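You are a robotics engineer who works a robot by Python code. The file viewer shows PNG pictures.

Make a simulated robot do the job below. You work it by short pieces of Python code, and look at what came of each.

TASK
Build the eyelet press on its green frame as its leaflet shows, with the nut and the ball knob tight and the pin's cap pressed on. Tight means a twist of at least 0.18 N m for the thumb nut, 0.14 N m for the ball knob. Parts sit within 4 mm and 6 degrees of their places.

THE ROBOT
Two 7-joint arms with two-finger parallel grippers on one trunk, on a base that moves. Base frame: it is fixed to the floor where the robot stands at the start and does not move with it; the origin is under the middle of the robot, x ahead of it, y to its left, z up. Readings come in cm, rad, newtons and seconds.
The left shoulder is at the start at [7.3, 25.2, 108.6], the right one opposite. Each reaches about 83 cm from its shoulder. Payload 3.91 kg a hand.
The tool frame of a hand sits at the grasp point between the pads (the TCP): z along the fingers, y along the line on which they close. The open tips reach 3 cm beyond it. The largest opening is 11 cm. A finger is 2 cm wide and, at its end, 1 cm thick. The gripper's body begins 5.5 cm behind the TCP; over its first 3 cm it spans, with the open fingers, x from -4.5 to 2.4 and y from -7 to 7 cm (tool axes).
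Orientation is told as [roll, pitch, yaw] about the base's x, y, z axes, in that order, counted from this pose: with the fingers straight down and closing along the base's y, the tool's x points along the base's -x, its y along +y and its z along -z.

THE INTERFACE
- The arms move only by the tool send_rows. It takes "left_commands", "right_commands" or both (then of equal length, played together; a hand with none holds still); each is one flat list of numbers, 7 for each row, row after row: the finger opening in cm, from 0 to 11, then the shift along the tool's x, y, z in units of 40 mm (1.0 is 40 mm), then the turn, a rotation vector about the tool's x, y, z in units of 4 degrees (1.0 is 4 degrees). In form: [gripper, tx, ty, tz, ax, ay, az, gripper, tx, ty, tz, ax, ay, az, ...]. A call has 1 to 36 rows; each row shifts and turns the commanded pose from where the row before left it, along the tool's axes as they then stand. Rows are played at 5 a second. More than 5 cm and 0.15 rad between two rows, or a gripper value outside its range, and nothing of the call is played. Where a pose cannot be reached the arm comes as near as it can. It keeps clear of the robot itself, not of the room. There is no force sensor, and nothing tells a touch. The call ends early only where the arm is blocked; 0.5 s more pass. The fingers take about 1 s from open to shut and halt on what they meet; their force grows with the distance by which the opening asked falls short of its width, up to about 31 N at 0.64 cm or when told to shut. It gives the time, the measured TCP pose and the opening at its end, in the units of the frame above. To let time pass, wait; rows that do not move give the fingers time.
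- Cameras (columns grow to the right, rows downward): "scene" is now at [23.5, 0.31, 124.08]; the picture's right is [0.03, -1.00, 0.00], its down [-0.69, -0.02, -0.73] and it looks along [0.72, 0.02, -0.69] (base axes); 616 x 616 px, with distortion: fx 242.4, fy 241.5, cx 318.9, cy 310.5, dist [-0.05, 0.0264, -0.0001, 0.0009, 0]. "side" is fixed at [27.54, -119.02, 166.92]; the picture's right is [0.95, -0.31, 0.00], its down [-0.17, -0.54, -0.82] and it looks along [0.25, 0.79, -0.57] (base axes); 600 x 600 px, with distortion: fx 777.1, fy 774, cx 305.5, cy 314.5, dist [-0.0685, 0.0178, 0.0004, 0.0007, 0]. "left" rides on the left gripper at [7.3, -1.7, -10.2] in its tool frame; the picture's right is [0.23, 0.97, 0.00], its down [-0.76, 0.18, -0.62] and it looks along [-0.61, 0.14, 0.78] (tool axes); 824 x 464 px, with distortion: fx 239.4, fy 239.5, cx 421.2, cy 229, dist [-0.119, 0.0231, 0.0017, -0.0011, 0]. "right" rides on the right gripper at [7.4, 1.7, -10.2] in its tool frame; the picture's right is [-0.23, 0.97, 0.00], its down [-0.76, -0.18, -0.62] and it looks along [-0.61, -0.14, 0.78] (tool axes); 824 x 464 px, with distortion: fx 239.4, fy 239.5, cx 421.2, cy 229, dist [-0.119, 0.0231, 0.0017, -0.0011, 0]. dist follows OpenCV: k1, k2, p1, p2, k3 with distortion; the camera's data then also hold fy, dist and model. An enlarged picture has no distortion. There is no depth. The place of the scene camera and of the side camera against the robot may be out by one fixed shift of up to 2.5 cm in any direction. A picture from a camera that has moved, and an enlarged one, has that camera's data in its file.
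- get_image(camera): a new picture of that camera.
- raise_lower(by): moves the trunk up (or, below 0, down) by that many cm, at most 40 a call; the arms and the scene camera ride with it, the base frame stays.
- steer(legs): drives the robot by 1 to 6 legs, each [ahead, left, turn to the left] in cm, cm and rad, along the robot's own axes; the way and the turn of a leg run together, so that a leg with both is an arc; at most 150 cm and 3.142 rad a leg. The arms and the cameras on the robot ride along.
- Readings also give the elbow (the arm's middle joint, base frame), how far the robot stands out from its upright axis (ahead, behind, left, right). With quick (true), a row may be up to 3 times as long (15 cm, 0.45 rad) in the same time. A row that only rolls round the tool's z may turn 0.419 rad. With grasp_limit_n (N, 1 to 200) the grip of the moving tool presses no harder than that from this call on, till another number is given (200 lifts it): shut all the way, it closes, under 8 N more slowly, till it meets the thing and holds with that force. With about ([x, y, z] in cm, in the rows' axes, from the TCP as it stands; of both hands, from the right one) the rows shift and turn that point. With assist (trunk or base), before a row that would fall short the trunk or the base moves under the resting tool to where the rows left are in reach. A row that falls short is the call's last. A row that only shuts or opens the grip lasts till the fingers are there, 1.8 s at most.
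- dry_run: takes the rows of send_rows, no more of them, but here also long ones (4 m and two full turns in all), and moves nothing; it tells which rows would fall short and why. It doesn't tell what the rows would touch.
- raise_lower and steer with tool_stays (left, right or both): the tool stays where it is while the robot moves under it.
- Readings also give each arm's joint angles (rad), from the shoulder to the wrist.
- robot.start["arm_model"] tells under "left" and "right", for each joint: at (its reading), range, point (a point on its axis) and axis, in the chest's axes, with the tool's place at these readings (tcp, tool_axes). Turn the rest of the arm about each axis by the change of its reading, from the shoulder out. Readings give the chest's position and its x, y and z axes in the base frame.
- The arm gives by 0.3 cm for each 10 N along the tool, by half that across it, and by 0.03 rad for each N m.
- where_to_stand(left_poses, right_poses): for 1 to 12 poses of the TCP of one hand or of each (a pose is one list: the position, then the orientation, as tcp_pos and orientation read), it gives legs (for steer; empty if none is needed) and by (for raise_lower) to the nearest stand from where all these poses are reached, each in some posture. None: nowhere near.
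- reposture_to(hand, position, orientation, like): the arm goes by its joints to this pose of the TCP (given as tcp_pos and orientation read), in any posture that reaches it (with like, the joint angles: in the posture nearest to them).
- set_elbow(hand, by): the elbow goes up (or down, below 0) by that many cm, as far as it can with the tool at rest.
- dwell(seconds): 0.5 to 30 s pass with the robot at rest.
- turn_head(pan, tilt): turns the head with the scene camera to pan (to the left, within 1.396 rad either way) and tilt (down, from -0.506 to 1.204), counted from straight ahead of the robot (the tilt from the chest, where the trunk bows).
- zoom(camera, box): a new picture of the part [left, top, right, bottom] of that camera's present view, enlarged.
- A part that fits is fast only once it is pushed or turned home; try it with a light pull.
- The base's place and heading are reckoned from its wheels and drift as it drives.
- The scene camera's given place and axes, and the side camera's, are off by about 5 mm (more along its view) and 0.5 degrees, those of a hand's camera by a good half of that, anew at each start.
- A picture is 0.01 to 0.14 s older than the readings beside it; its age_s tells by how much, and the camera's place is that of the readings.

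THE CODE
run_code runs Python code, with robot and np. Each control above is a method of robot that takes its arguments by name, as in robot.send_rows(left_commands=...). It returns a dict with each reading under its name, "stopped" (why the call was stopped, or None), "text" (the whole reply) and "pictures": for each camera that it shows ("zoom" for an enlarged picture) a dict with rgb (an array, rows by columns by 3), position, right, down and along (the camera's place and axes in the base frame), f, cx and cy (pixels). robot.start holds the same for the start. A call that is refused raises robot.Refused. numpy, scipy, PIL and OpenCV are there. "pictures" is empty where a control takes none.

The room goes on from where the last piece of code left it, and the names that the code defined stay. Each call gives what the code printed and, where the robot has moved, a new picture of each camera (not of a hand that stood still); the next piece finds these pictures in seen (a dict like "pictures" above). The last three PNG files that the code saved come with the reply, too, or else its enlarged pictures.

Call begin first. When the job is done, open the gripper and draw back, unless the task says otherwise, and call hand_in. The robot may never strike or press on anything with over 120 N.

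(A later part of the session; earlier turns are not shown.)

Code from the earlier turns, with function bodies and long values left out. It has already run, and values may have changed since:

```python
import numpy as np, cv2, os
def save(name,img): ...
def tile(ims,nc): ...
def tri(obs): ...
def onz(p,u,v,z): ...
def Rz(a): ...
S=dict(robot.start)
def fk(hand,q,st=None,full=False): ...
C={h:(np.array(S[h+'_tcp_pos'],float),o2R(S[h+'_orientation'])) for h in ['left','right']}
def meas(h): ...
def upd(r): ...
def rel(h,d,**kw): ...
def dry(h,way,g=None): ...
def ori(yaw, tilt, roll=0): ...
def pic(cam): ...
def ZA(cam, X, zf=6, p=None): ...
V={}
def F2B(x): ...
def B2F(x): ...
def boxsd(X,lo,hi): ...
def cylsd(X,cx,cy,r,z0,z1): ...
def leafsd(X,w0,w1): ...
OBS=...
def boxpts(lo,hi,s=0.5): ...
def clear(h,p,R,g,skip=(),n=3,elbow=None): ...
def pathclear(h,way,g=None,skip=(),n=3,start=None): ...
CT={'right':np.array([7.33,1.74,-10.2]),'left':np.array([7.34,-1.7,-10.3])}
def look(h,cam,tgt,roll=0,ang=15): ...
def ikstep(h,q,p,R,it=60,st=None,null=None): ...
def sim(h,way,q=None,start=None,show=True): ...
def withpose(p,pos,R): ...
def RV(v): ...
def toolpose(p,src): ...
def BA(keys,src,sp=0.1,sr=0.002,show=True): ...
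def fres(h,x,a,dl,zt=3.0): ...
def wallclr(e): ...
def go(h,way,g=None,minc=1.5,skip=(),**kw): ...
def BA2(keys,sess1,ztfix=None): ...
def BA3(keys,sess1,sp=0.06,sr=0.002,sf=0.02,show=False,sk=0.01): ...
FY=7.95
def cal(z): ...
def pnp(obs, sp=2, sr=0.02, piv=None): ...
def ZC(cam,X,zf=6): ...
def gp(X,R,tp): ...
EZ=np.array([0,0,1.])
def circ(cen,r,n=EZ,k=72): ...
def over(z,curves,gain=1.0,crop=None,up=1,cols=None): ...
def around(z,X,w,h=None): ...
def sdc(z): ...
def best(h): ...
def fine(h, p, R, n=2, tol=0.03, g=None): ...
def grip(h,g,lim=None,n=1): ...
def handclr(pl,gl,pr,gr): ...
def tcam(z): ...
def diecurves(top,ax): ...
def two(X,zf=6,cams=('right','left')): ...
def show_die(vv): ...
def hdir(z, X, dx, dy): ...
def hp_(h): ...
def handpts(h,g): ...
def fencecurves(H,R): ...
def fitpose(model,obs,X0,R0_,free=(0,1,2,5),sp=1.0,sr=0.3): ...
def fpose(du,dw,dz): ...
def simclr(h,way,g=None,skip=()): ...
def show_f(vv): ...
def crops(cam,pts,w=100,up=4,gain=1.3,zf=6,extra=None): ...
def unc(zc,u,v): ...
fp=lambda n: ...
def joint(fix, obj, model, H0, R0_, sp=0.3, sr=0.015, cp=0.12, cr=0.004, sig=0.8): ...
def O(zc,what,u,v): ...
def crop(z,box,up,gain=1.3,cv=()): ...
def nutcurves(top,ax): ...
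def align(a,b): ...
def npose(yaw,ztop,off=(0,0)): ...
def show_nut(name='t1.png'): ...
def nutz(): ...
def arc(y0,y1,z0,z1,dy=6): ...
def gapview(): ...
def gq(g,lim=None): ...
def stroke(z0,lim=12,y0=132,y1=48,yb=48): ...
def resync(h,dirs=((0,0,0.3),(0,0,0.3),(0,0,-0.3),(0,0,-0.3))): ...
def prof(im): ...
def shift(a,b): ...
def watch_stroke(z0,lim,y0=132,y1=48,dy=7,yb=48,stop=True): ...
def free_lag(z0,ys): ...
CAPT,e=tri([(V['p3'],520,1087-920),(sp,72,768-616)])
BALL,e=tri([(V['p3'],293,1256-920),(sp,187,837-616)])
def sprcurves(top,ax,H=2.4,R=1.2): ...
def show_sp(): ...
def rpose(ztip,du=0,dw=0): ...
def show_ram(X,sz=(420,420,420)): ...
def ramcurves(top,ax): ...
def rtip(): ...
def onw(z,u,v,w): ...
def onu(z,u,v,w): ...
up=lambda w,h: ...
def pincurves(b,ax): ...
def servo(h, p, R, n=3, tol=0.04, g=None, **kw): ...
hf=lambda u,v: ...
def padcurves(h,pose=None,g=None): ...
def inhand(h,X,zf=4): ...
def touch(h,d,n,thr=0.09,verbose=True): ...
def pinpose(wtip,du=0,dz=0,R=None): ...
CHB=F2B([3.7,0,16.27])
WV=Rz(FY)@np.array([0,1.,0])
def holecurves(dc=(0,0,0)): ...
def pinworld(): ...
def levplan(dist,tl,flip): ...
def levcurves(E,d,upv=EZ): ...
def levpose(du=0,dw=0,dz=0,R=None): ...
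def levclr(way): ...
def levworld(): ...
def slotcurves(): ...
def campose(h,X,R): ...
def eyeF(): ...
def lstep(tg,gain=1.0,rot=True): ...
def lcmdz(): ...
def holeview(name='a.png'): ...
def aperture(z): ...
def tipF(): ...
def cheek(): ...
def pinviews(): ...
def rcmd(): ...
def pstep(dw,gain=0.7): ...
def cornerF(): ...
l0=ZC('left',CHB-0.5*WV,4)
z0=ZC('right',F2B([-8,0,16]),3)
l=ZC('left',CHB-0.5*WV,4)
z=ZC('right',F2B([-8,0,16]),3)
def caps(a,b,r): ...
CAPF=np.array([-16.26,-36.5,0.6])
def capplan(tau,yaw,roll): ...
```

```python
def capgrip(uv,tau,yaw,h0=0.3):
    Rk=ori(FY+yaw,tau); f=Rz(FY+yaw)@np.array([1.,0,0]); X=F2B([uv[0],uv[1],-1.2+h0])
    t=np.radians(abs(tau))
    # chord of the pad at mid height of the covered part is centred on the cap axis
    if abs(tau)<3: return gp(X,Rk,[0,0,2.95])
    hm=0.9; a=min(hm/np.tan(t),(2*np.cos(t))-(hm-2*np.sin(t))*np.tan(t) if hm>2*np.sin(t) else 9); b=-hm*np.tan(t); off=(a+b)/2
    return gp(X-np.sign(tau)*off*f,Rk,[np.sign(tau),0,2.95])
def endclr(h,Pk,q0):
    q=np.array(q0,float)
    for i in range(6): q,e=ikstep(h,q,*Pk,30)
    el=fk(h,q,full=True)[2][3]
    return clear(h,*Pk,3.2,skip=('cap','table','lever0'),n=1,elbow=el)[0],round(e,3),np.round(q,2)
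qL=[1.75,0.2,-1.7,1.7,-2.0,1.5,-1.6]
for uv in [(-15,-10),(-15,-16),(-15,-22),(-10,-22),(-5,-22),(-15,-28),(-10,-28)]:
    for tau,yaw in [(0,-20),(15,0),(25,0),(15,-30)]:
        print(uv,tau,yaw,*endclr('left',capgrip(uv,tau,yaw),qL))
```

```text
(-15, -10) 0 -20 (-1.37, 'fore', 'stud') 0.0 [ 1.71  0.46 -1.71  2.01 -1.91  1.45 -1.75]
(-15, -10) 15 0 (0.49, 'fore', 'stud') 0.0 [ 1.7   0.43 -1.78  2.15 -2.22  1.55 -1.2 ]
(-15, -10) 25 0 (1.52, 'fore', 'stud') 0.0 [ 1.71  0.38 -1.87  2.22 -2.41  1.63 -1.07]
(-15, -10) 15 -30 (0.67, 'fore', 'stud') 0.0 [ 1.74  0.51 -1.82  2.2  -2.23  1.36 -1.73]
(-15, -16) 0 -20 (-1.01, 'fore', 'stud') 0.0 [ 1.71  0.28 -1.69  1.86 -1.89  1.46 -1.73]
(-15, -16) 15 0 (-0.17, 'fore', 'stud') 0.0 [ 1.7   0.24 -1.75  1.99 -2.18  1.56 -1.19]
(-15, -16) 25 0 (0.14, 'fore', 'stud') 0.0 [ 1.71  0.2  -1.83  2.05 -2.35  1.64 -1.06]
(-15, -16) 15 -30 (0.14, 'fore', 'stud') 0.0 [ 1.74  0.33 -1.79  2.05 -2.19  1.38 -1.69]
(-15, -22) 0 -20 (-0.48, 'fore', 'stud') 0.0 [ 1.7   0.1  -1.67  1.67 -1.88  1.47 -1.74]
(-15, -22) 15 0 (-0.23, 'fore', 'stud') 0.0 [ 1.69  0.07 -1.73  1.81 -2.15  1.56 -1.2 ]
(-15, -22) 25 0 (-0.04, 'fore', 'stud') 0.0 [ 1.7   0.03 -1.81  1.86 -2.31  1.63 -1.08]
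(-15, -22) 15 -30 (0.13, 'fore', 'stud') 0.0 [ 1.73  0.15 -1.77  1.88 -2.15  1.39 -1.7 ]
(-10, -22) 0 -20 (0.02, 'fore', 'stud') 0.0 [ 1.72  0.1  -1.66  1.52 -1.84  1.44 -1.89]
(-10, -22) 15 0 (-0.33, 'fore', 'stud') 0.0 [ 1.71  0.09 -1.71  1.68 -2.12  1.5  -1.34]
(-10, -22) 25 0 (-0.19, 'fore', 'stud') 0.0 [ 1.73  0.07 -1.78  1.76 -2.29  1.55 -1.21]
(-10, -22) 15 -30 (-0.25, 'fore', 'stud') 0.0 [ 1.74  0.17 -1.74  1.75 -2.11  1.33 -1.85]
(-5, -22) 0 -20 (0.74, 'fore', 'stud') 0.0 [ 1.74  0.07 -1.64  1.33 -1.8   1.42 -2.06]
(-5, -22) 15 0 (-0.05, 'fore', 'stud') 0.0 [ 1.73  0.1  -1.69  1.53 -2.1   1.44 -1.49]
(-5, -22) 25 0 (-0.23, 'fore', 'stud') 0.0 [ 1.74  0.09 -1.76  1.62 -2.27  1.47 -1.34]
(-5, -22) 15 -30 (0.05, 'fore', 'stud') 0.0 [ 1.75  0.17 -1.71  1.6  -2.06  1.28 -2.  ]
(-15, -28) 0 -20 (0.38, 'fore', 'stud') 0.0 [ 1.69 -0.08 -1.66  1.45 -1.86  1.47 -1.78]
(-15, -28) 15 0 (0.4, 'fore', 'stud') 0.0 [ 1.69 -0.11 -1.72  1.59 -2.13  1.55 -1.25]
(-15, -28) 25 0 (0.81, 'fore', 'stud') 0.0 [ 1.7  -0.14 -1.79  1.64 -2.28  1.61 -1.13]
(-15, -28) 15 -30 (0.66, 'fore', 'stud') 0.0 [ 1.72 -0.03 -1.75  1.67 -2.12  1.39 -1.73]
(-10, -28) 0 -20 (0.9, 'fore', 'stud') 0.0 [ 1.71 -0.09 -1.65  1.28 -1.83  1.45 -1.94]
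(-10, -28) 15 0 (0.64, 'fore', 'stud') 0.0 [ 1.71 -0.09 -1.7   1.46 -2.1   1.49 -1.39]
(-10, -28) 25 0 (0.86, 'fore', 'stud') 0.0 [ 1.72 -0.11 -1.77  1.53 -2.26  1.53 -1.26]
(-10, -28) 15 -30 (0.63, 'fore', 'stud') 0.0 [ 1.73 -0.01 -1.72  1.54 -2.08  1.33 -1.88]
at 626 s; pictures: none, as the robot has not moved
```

```python
Rpark=ori(FY+125,40)
wayR=[(F2B([2,-30,22]),ori(FY+100,35)),(F2B([0,-54,16]),Rpark)]
print(simclr('right',wayR,3.0)); sim('right',wayR)
go('right',wayR,g=3.0)
for tau,yaw in [(10,-35),(15,-35),(15,-45)]:
    Pk=capgrip(CAPF,tau,yaw)
    w1=[(F2B([-10,0,28]),ori(FY+140,0)),(F2B([-12,-8,27]),ori(FY+80,0)),(F2B([-14,-20,24]),ori(FY+20,5)),(F2B([-16,-31,16]),ori(FY+yaw,tau)),up(Pk,5),Pk]
    cl,worst,q=simclr('left',w1,3.2,skip=('cap','table'))
    print(tau,yaw,cl[:3],round(worst,3)); sim('left',w1); dry('left',w1)
```

```text
([(7.91, 'finger', 'pinH'), (9.15, 'finger', 'clevis'), (9.74, 'finger', 'spring'), (9.91, 'finger', 'lever')], 0.0356, array([ 1.92,  0.4 , -1.55,  0.24, -1.12,  2.01,  0.75]))
 q [ 1.98  0.52 -1.46  1.25 -1.06  1.42  1.97] elb [ 46. -55. 116.] worst 0.0
 q [ 1.92  0.39 -1.55  0.22 -1.12  2.01  0.74] elb [ 48. -51. 114.] worst 0.0404
clear [(7.91, 'finger', 'pinH'), (9.15, 'finger', 'clevis'), (9.74, 'finger', 'spring')]
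right tcp [ 69.08 -50.28  96.91] err [-0.215  0.121 -0.47 ] rot [ 0.216 -0.158  0.099] grip 2.99 q [1.977, 0.368, -2.206, 0.208, -0.524, 1.998, 0.674] elb [47.97, -50.72, 114.04]
10 -35 [(3.14, 'finger', 'ball'), (3.17, 'fore', 'stud'), (3.72, 'fore', 'lever')] 0.0
 q [ 2.04  0.73 -1.24  2.05 -1.36  1.88  0.81] elb [ 43.  30. 119.] worst 0.0
 q [ 2.    0.48 -1.22  2.   -1.42  1.88 -0.06] elb [ 47.  22. 117.] worst 0.0
 q [ 1.99  0.12 -1.33  1.8  -1.59  1.86 -0.98] elb [ 50.  11. 117.] worst 0.0
 q [ 1.91 -0.12 -1.5   1.6  -1.81  1.6  -1.9 ] elb [ 49.   2. 114.] worst 0.0
 q [ 1.78 -0.29 -1.64  1.33 -1.93  1.45 -1.96] elb [ 47.  -3. 109.] worst 0.0
 q [ 1.7  -0.3  -1.71  1.27 -1.99  1.37 -1.97] elb [ 46.  -3. 107.] worst 0.0
every row is in reach
15 -35 [(2.83, 'fore', 'stud'), (3.11, 'finger', 'ball'), (3.45, 'fore', 'lever')] 0.0
 q [ 2.04  0.73 -1.24  2.05 -1.36  1.88  0.81] elb [ 43.  30. 119.] worst 0.0
 q [ 2.    0.48 -1.22  2.   -1.42  1.88 -0.06] elb [ 47.  22. 117.] worst 0.0
 q [ 1.99  0.12 -1.33  1.8  -1.59  1.86 -0.98] elb [ 50.  11. 117.] worst 0.0
 q [ 1.92 -0.1  -1.52  1.67 -1.89  1.56 -1.84] elb [ 49.   3. 114.] worst 0.0
 q [ 1.79 -0.26 -1.66  1.42 -2.01  1.42 -1.88] elb [ 47.  -2. 110.] worst 0.0
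 q [ 1.71 -0.27 -1.74  1.36 -2.07  1.34 -1.89] elb [ 46.  -2. 107.] worst 0.0
every row is in reach
15 -45 [(2.2, 'fore', 'stud'), (2.87, 'fore', 'lever'), (3.52, 'finger', 'ball')] 0.0
 q [ 2.04  0.73 -1.24  2.05 -1.36  1.88  0.81] elb [ 43.  30. 119.] worst 0.0
 q [ 2.    0.48 -1.22  2.   -1.42  1.88 -0.06] elb [ 47.  22. 117.] worst 0.0
 q [ 1.99  0.12 -1.33  1.8  -1.59  1.86 -0.98] elb [ 50.  11. 117.] worst 0.0
 q [ 1.92 -0.08 -1.52  1.68 -1.88  1.52 -2.03] elb [ 49.   4. 114.] worst 0.0
 q [ 1.78 -0.24 -1.65  1.44 -2.    1.38 -2.06] elb [ 47.  -1. 109.] worst 0.0
 q [ 1.7  -0.25 -1.73  1.38 -2.06  1.31 -2.07] elb [ 47.  -2. 107.] worst 0.0
every row is in reach
at 631 s; pictures: scene, right, side
```

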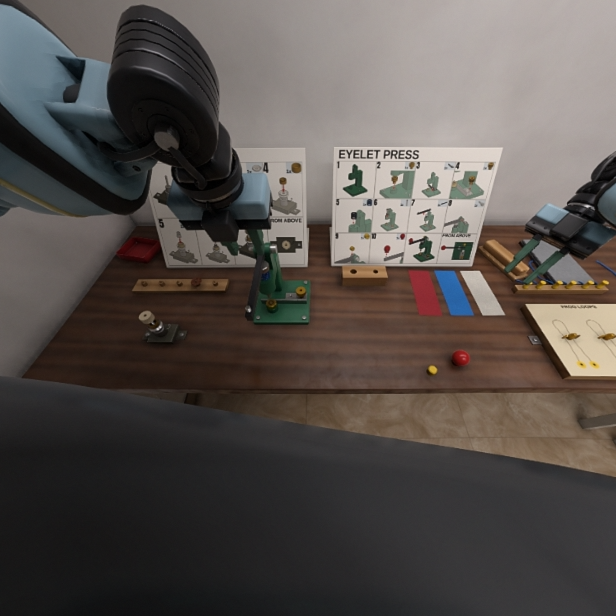

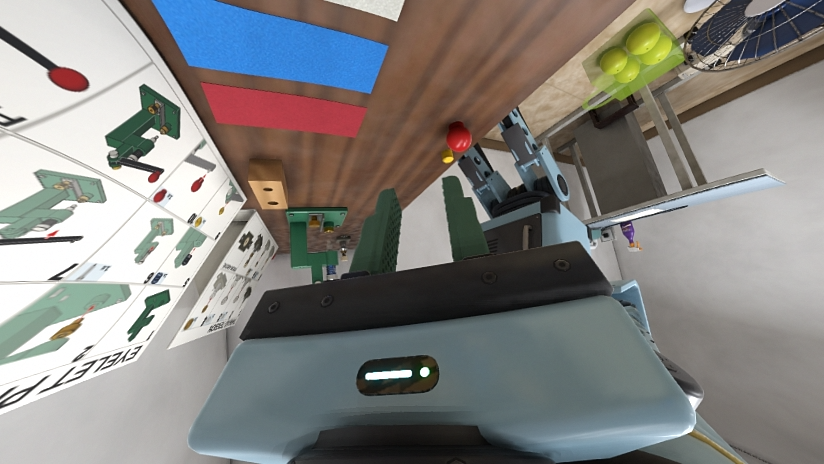

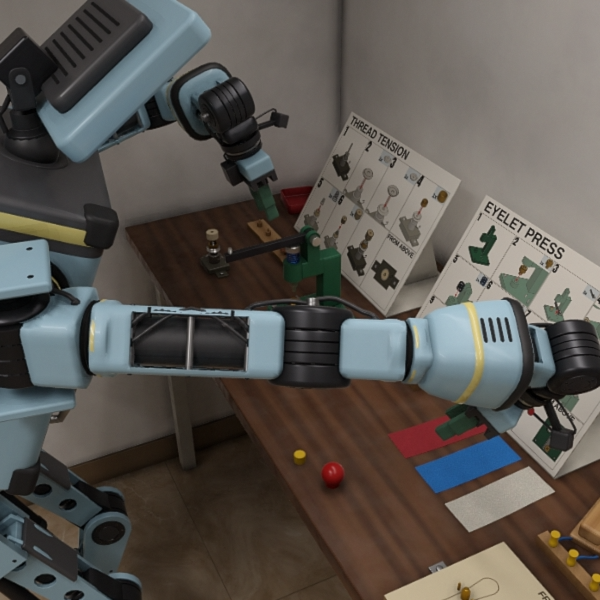

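```python
go('right',[(F2B([-10,-60,17]),ori(FY+105,30))],g=3.0)
tau=10; Pk=capgrip(CAPF,tau,-32); cb=Pk[1].T@(F2B([CAPF[0],CAPF[1],-1.2])-Pk[0]); print(cb)
for roll in (0,30,-30,60,-60,90,-90,180):
    Rq=RV(-WV*np.radians(roll))@ori(FY+90,-(90-tau)); Pq=gp(F2B([3.7,1.65,16.25]),Rq,cb)
    w3=[(F2B([-4,12,27]),ori(FY+90,-20)),(Pq[0]+6*WV,Rq),Pq]
    cl,worst,q=simclr('left',w3,1.8,skip=('pinL','hand'))
    print(roll,'cam',np.round(B2F(Pq[0]+Rq@CT['left']),1),cl[:3],round(worst,3),np.round(q,2))
```

```text
clear [(12.75, 'finger', 'board'), (14.35, 'finger', 'table'), (15.77, 'cam', 'board')]
right tcp [ 60.25 -57.88  98.14] err [ 0.029 -0.154 -0.24 ] rot [0.035 0.123 0.152] grip 2.99 q [2.309, 1.063, -2.133, 1.295, -0.834, 1.501, 1.248] elb [33.79, -68.48, 120.78]
[ 0.208 -0.     3.394]
0 cam [ 5.4 13.9 25.7] [(0.37, 'finger', 'clevis'), (1.05, 'finger', 'spring'), (1.07, 'finger', 'lever')] 0.0 [ 1.29  1.   -1.    1.49 -0.51  1.03 -1.56]
30 cam [ 0.5 13.9 25.2] [(0.31, 'finger', 'clevis'), (0.8, 'finger', 'spring'), (0.9, 'finger', 'lever')] 0.0 [ 1.22  1.04 -0.96  1.57 -0.49  0.91 -2.08]
-30 cam [ 9.9 13.9 23.5] [(0.31, 'finger', 'clevis'), (1.22, 'finger', 'lever'), (1.52, 'finger', 'spring')] 0.0 [ 1.34  0.96 -1.05  1.39 -0.47  1.15 -1.08]
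60 cam [-3.6 13.9 22.4] [(0.33, 'finger', 'clevis'), (1.03, 'finger', 'lever'), (1.12, 'finger', 'spring')] 0.0 [ 1.13  1.04 -0.9   1.61 -0.43  0.83 -2.67]
-60 cam [12.7 13.9 19.5] [(0.33, 'finger', 'clevis'), (1.47, 'finger', 'lever'), (1.84, 'finger', 'arm')] 0.0 [ 1.37  0.91 -1.1   1.29 -0.39  1.25 -0.63]
90 cam [-5.7 13.9 18. ] [(0.3, 'finger', 'clevis'), (1.34, 'finger', 'lever'), (1.56, 'fore', 'tension')] 0.028 [ 0.8   0.78 -0.34  1.59 -0.83  1.   -2.96]
-90 cam [13.1 13.9 14.6] [(0.3, 'finger', 'clevis'), (1.44, 'finger', 'lever'), (1.96, 'finger', 'arm')] 0.0 [ 1.38  0.89 -1.15  1.23 -0.28  1.31 -0.19]
180 cam [ 2.  13.9  6.8] [(0.37, 'finger', 'clevis'), (0.79, 'finger', 'spring'), (0.97, 'finger', 'lever')] 0.0 [ 1.41  0.97 -1.38  1.35  0.13  1.14  1.08]
at 633 s; pictures: scene, right, side
```

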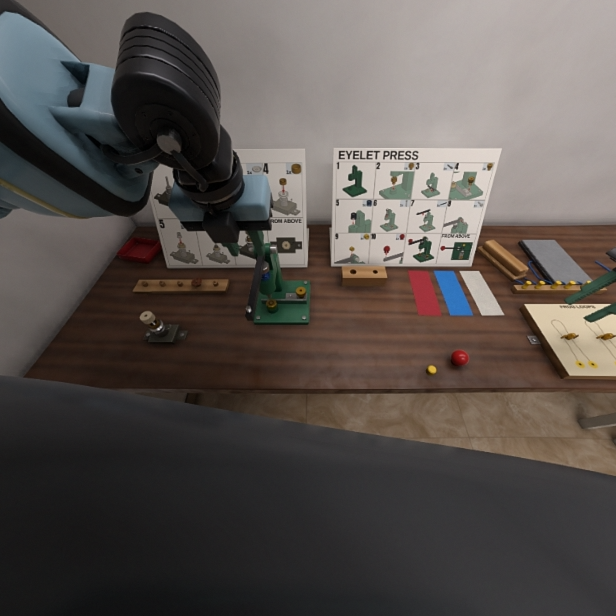

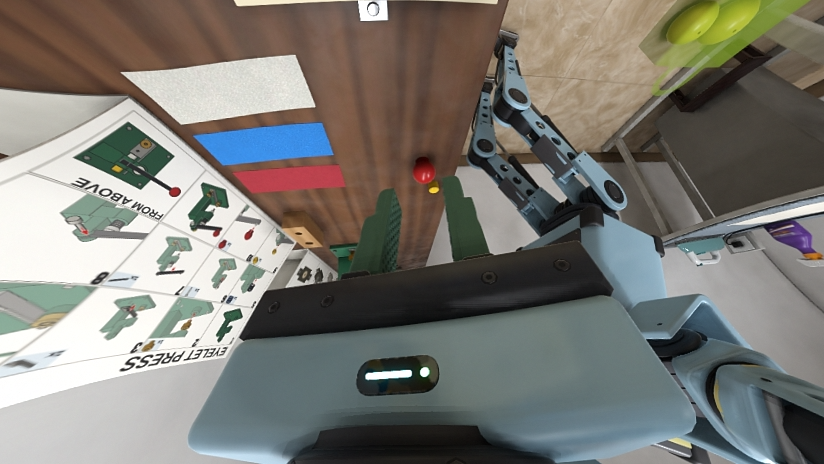

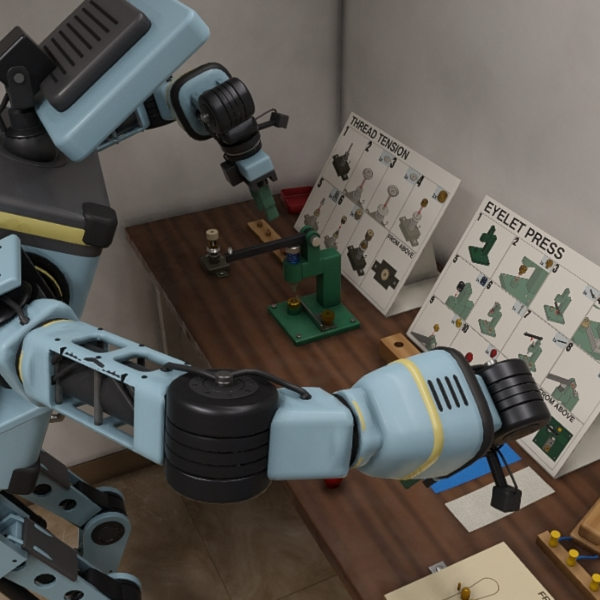

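```python
w1=[(F2B([-10,0,28]),ori(FY+140,0)),(F2B([-12,-8,27]),ori(FY+80,0)),(F2B([-14,-20,24]),ori(FY+20,5)),(F2B([-16,-33,15]),Pk[1])]
go('left',w1,g=3.2,step=2.2,rstep=0.1)
def nowclr(h,skip=()):
    return clear(h,*meas(h),S[h+'_grip_width'],skip=skip,n=3,elbow=S[h+'_elbow'])
print(nowclr('left'), simclr('left',[Pk],3.2,skip=('cap','table')))
def capcurves(b,ax): return [circ(b,0.85,ax),circ(b+1.55*ax,0.85,ax),circ(b+1.8*ax,0.68,ax)]
CAPB=F2B([CAPF[0],CAPF[1],-1.2])
l=ZC('left',CAPB+[0,0,1],5); V['c1']=l; z=ZC('right',CAPB+[0,0,1],6); V['c1r']=z
save('a.png',tile([over(x,capcurves(CAPB,EZ),1.3) for x in (l,z)],2))
```

```text
clear [(6.1, 'finger', 'lever'), (6.8, 'finger', 'stud'), (8.15, 'fore', 'stud')]
left tcp [ 50.83 -31.98  96.36] err [ 0.286 -0.164 -0.02 ] rot [0.214 0.064 0.359] grip 3.23 q [1.976, -0.199, -1.588, 1.478, -1.752, 1.508, -1.864] elb [48.43, 0.38, 116.0]
[(10.35, 'fore', 'stud'), (10.86, 'finger', 'ball'), (11.27, 'fore', 'lever')] ([(3.03, 'finger', 'ball'), (4.79, 'fore', 'stud'), (5.4, 'fore', 'lever'), (5.93, 'body', 'ball')], 0.0, array([ 1.76, -0.32, -1.78,  1.25, -1.91,  1.32, -1.9 ]))
at 642 s; pictures: scene, left, side, a.png
```

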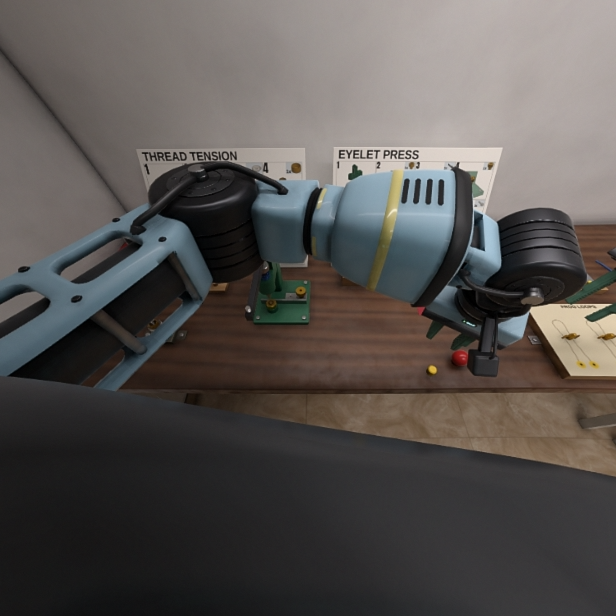

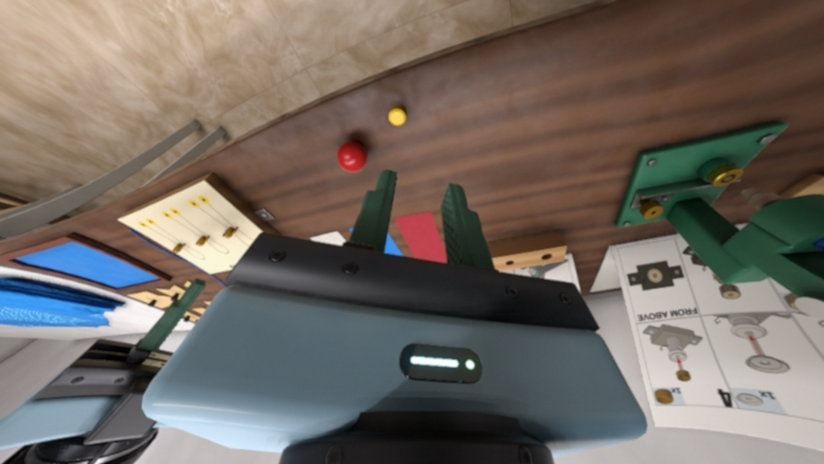

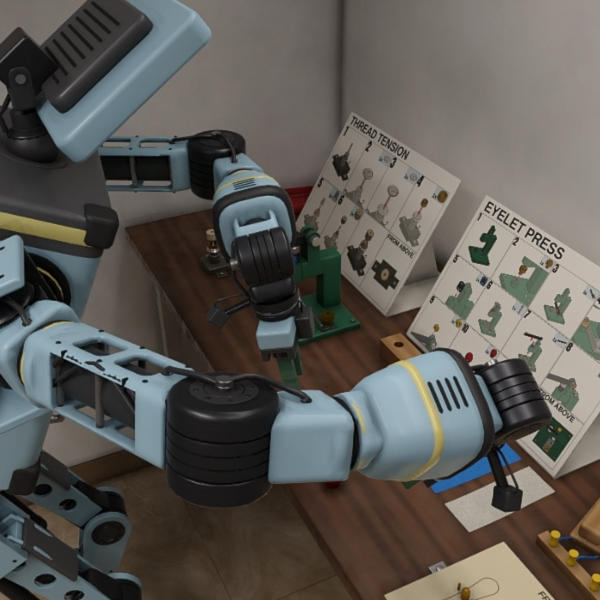

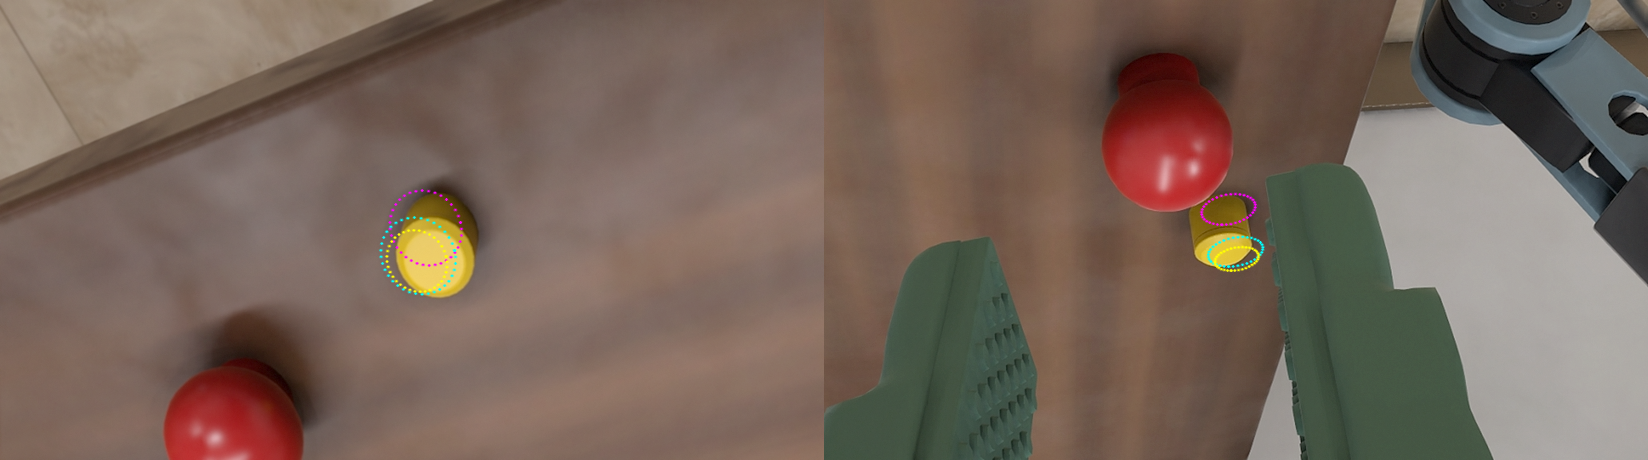

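```python
X,r=tri([(V['c1'],435,262),(V['c1r'],399,255)]); print(B2F(X),r)
CAPF=B2F(X); Pk=capgrip(CAPF,tau,-32)
go('left',[up(Pk,7),up(Pk,3)],g=3.2,step=1.5,skip=('cap',))
print(nowclr('left',('cap',)))
CAPB=F2B([CAPF[0],CAPF[1],-1.2])
l=ZC('left',CAPB+[0,0,1],5); V['c2']=l
save('a.png',over(l,capcurves(CAPB,EZ),1.3,up=2))
```

```text
[-15.958 -36.196   0.245] [0.029 0.029]
clear [(3.11, 'finger', 'ball'), (3.25, 'finger', 'table'), (5.83, 'fore', 'stud')]
left tcp [ 50.82 -34.88  86.6 ] err [ 0.143 -0.061  0.041] rot [0.19  0.012 0.531] grip 3.23 q [1.819, -0.307, -1.742, 1.29, -1.866, 1.358, -1.892] elb [46.77, -3.34, 110.47]
[(2.96, 'finger', 'ball'), (3.29, 'finger', 'table'), (6.01, 'fore', 'stud')]
at 644 s; pictures: scene, left, side, a.png
```

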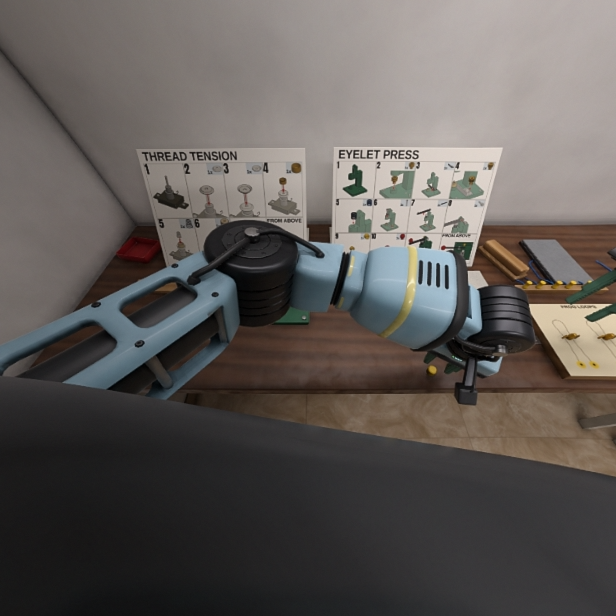

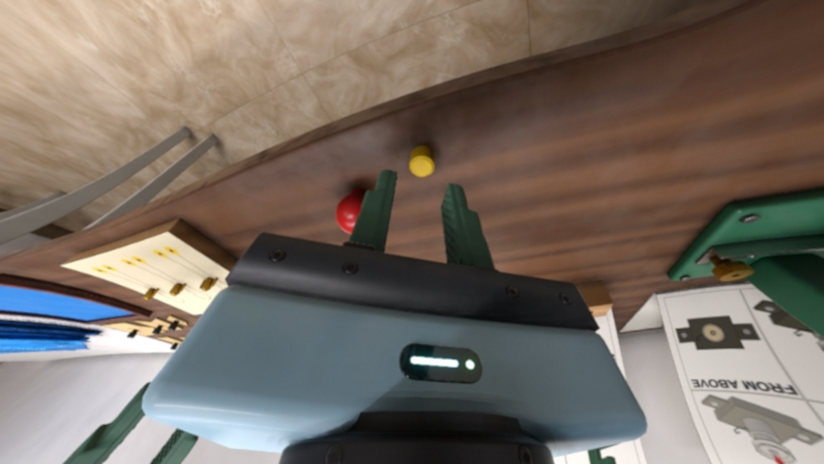

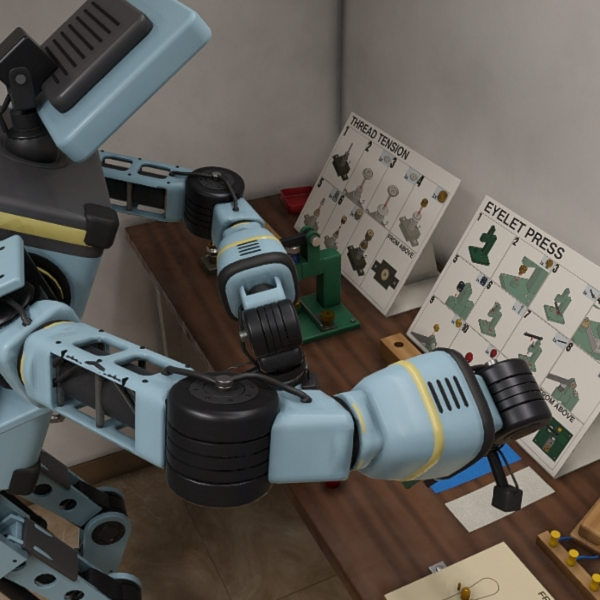

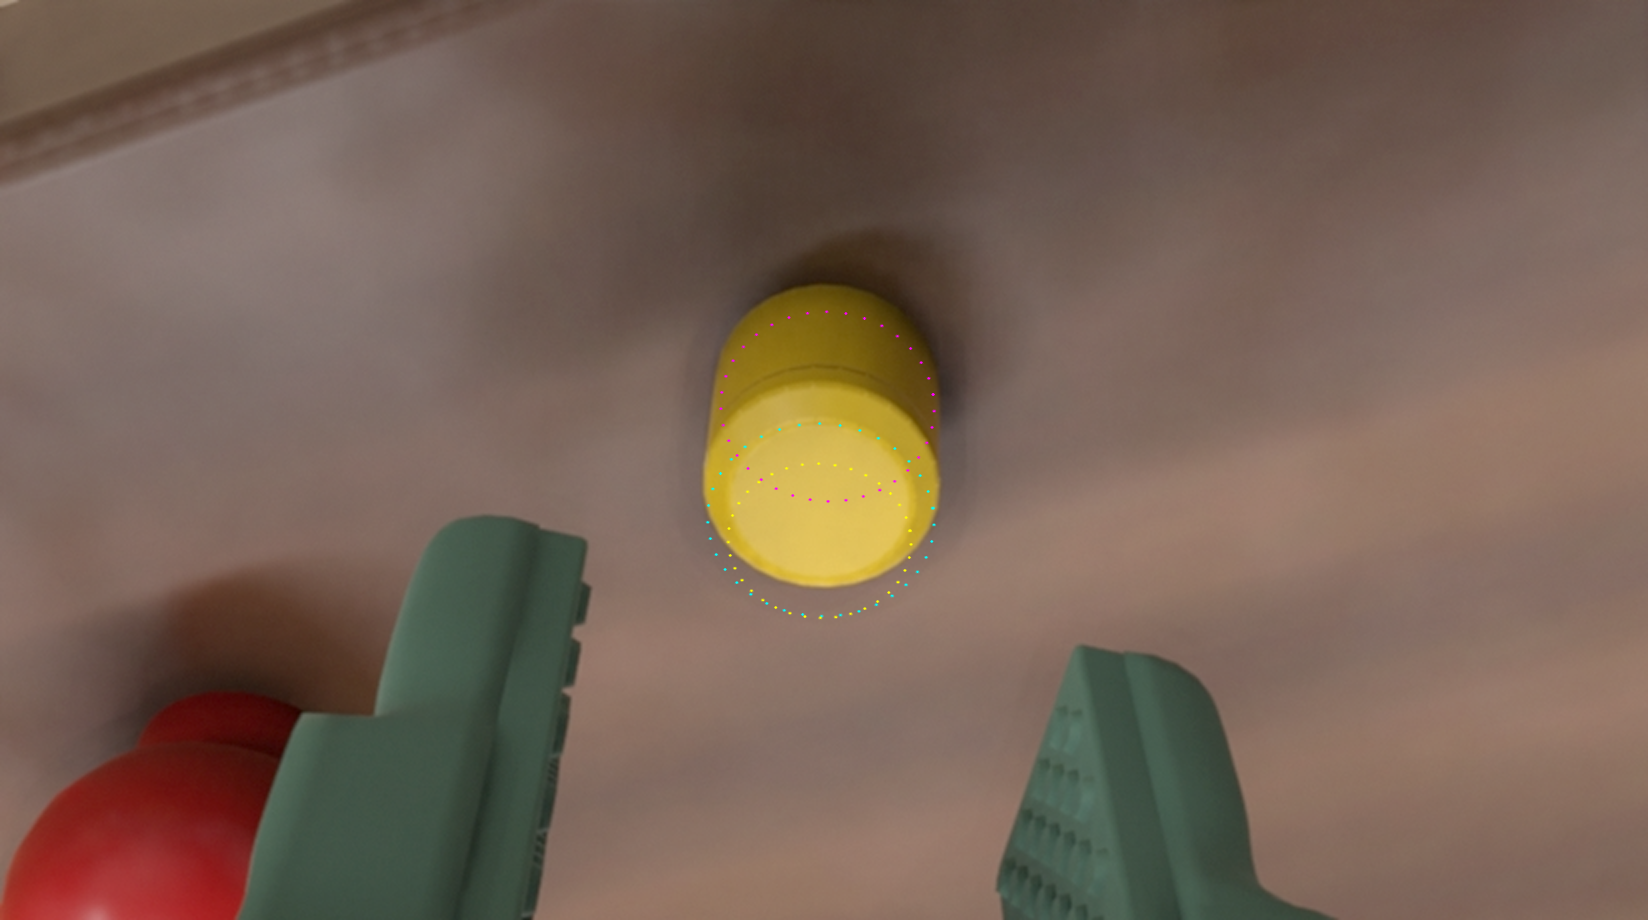

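```python
from scipy.optimize import least_squares
X,r=tri([(V['c1'],435,262),(V['c2'],*hf(821,499))]); print(B2F(X),r)
X,r=tri([(V['c1r'],399,255),(V['c2'],*hf(821,499))]); print(B2F(X),r)
X,r=tri([(V['c1'],435,262),(V['c1r'],399,255),(V['c2'],*hf(821,499))]); print(B2F(X),r)
l=V['c2']; zt=X[2]
T_=onz(l,*hf(821,499),zt)
for nm,uv in [('top l',(728,499)),('top r',(914,499)),('top near',(822,418))]: print(nm,np.linalg.norm((onz(l,*hf(*uv),zt)-T_)[:2]))
for dz in (0.1,0.15,0.2,0.25): print(dz,[round(np.linalg.norm((onz(l,*hf(*uv),zt-dz)-T_)[:2]),3) for uv in [(703,487),(941,480),(826,381),(824,587)]])
for H in (1.5,1.6,1.7,1.8): print(H,np.linalg.norm((onz(l,*hf(826,285),zt-H)-T_)[:2]))
```

```text
[-15.871 -36.263  -0.091] [0.03 0.03]
[-15.992 -36.145   0.189] [0.058 0.058]
[-15.986 -36.177   0.206] [0.037 0.059 0.068]
top l 0.7005307756974518
top r 0.6980945745842984
top near 0.6889764954007529
0.1 [np.float64(0.895), np.float64(0.904), np.float64(0.93), np.float64(0.872)]
0.15 [np.float64(0.899), np.float64(0.902), np.float64(0.9), np.float64(0.908)]
0.2 [np.float64(0.905), np.float64(0.901), np.float64(0.87), np.float64(0.945)]
0.25 [np.float64(0.912), np.float64(0.901), np.float64(0.839), np.float64(0.981)]
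1.5 0.9023637806741792
1.6 0.8470081087698369
1.7 0.7916737257826031
1.8 0.7363654310127421
at 644 s; pictures: none, as the robot has not moved
```

```python
CAPF=B2F(T_); CAPH=1.52
def capcurves(b,ax): return [circ(b,0.9,ax),circ(b+(CAPH-0.15)*ax,0.9,ax),circ(b+CAPH*ax,0.7,ax)]
Pk=capgrip(CAPF,tau,-32,h0=0.2)
e0=best('left')[0]-C['left'][0]
go('left',[(Pk[0]-e0+[0,0,0.8],Pk[1])],g=3.0,step=0.8,skip=('cap',),minc=0.5)
servo('left',Pk[0]+[0,0,0.1],Pk[1],n=2,tol=0.06)
print(nowclr('left',('cap',)))
CAPB=F2B([CAPF[0],CAPF[1],CAPF[2]-CAPH])
l=ZC('left',CAPB+[0,0,1],5); V['c3']=l; z=ZC('right',CAPB+[0,0,1],6)
save('a.png',over(l,capcurves(CAPB,EZ),1.3,up=2)); save('b.png',crop(z,around(z,CAPB+[0,0,1],300),3,1.3))
```

```text
clear [(0.98, 'finger', 'table'), (3.22, 'finger', 'ball'), (4.97, 'fore', 'stud')]
left tcp [ 50.68 -34.77  84.32] err [ 0.268 -0.03   0.037] rot [0.19  0.012 0.302] grip 3.03 q [1.784, -0.309, -1.777, 1.276, -1.89, 1.325, -1.894] elb [46.48, -3.31, 109.26]
servo left left over [-0.025  0.09   0.103] [0.391 0.006 0.165]
[(0.08, 'finger', 'table'), (3.05, 'finger', 'ball'), (4.51, 'fore', 'stud')]
at 646 s; pictures: scene, left, side, a.png, b.png
```

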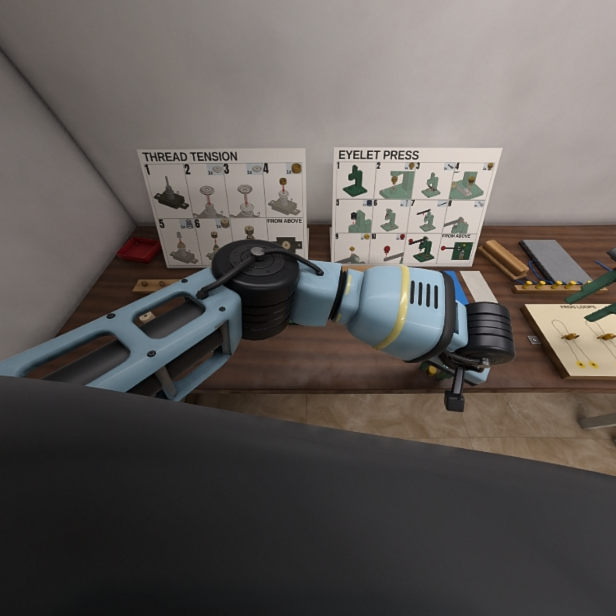

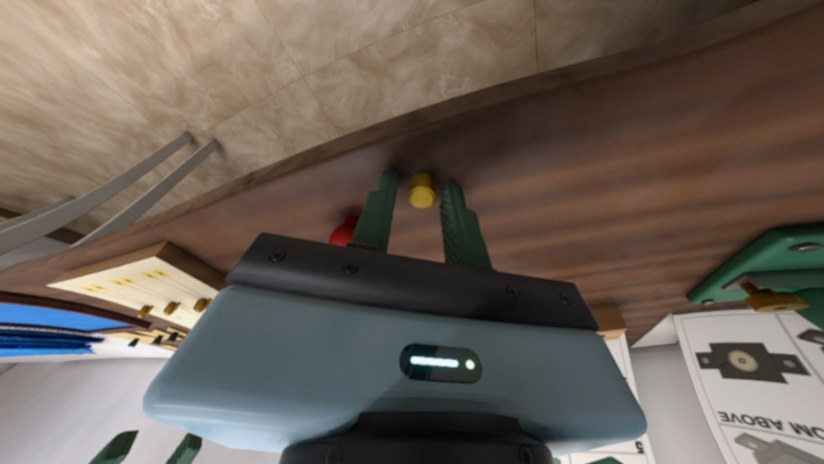

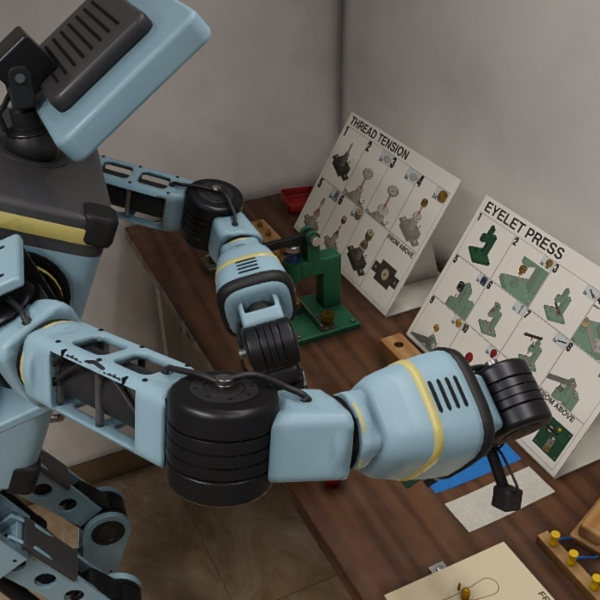

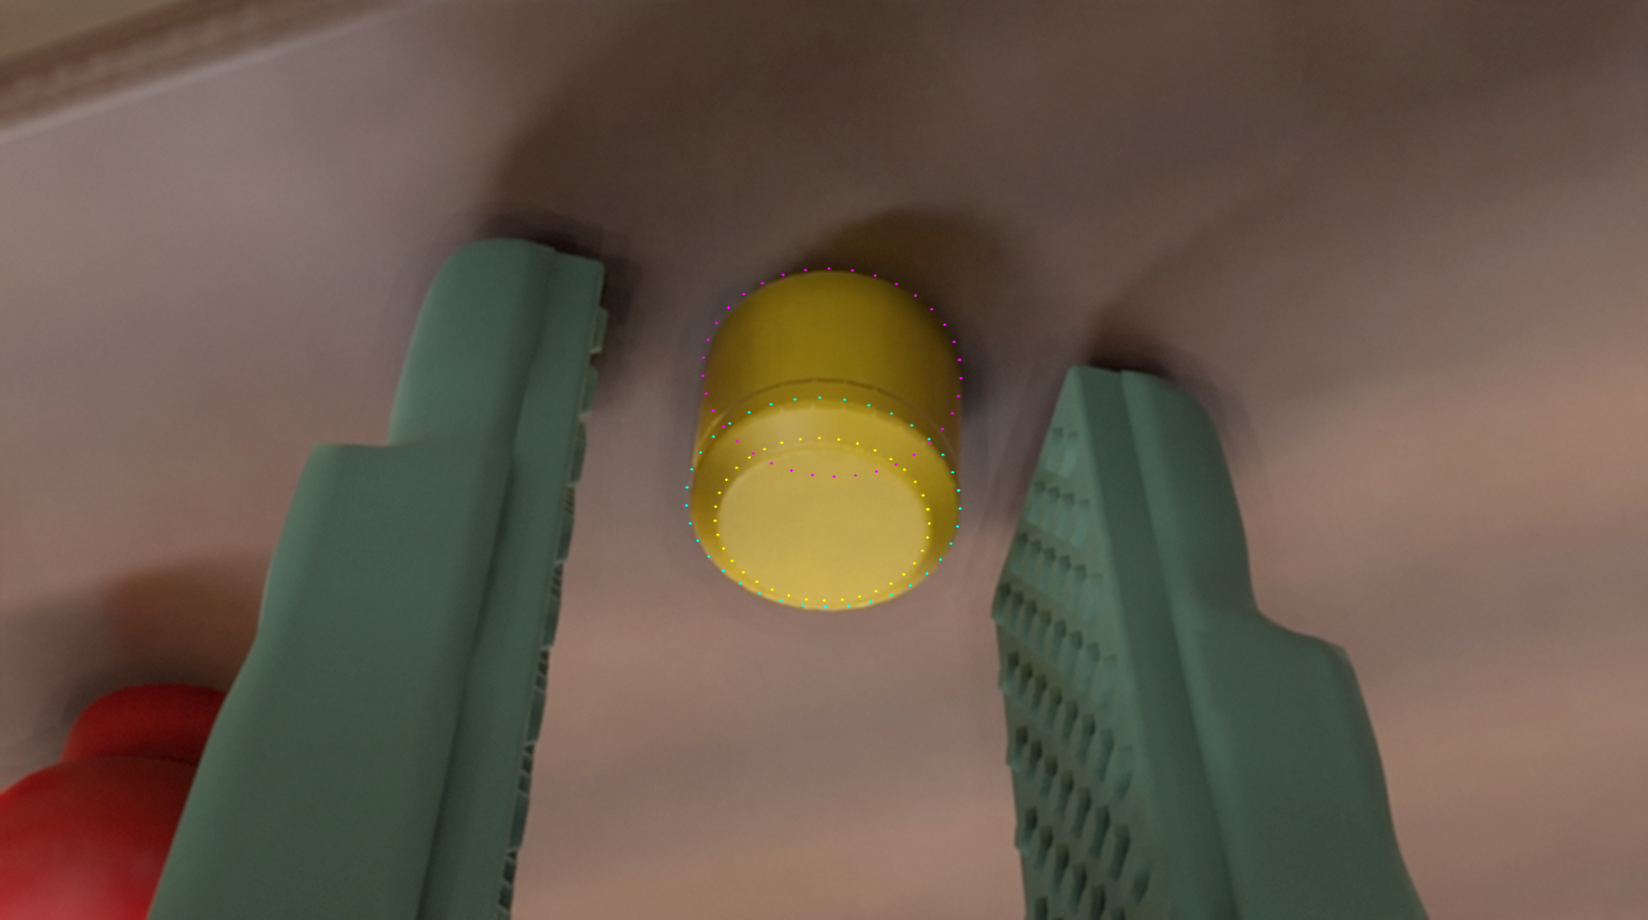

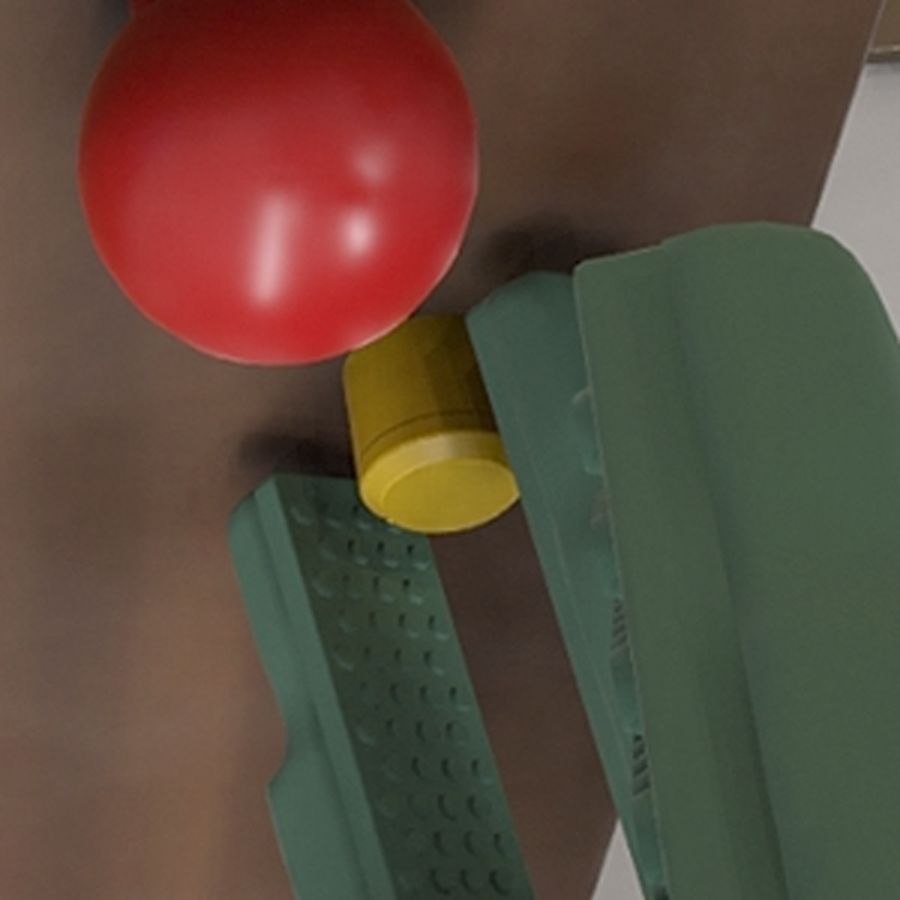

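```python
grip('left',2.3,7); grip('left',0,7,n=2); grip('left',0,200,n=3)
p,R=best('left'); CB_t=R.T@(CAPB-p); CA_t=R.T@EZ; print(CB_t,CA_t,'corner above base',(p+R@[1,0,2.95])[2]-CAPB[2]); CB_t[1]=0; CA_t[1]=0
l0=inhand('left',CB_t+0.8*CA_t,6)
rel('left',[0,0,3],step=0.8,quiet=True)
go('left',[up(C['left'],9)],skip=('cap',))
l=inhand('left',CB_t+0.8*CA_t,6); V['c4']=l
save('a.png',tile([over(x,capcurves(CB_t,CA_t),1.3) for x in (l0,l)],2))
p,R=best('left'); z=ZC('right',p+R@CB_t,6); save('b.png',over(z,capcurves(p+R@CB_t,R@CA_t),1.3))
```

```text
grip left 2.52 err [ 0.283 -0.109 -0.157] [-0.142 -0.038  0.368]
grip left 1.8 err [ 0.273 -0.119 -0.097] [-0.142 -0.038  0.368]
grip left 1.7 err [ 0.273 -0.109 -0.107] [-0.142 -0.038  0.368]
[0.307 0.107 3.459] [-0.177 -0.007 -0.984] corner above base 0.37917268472207866
clear [(3.8, 'finger', 'ball'), (4.73, 'finger', 'table'), (6.12, 'fore', 'stud')]
left tcp [ 50.61 -35.03  95.51] err [ 0.243 -0.189 -0.037] rot [-0.142 -0.038  0.368] grip 1.7 q [1.941, -0.288, -1.592, 1.365, -1.782, 1.492, -1.895] elb [47.36, -2.9, 115.08]
at 651 s; pictures: scene, left, side, a.png, b.png
```

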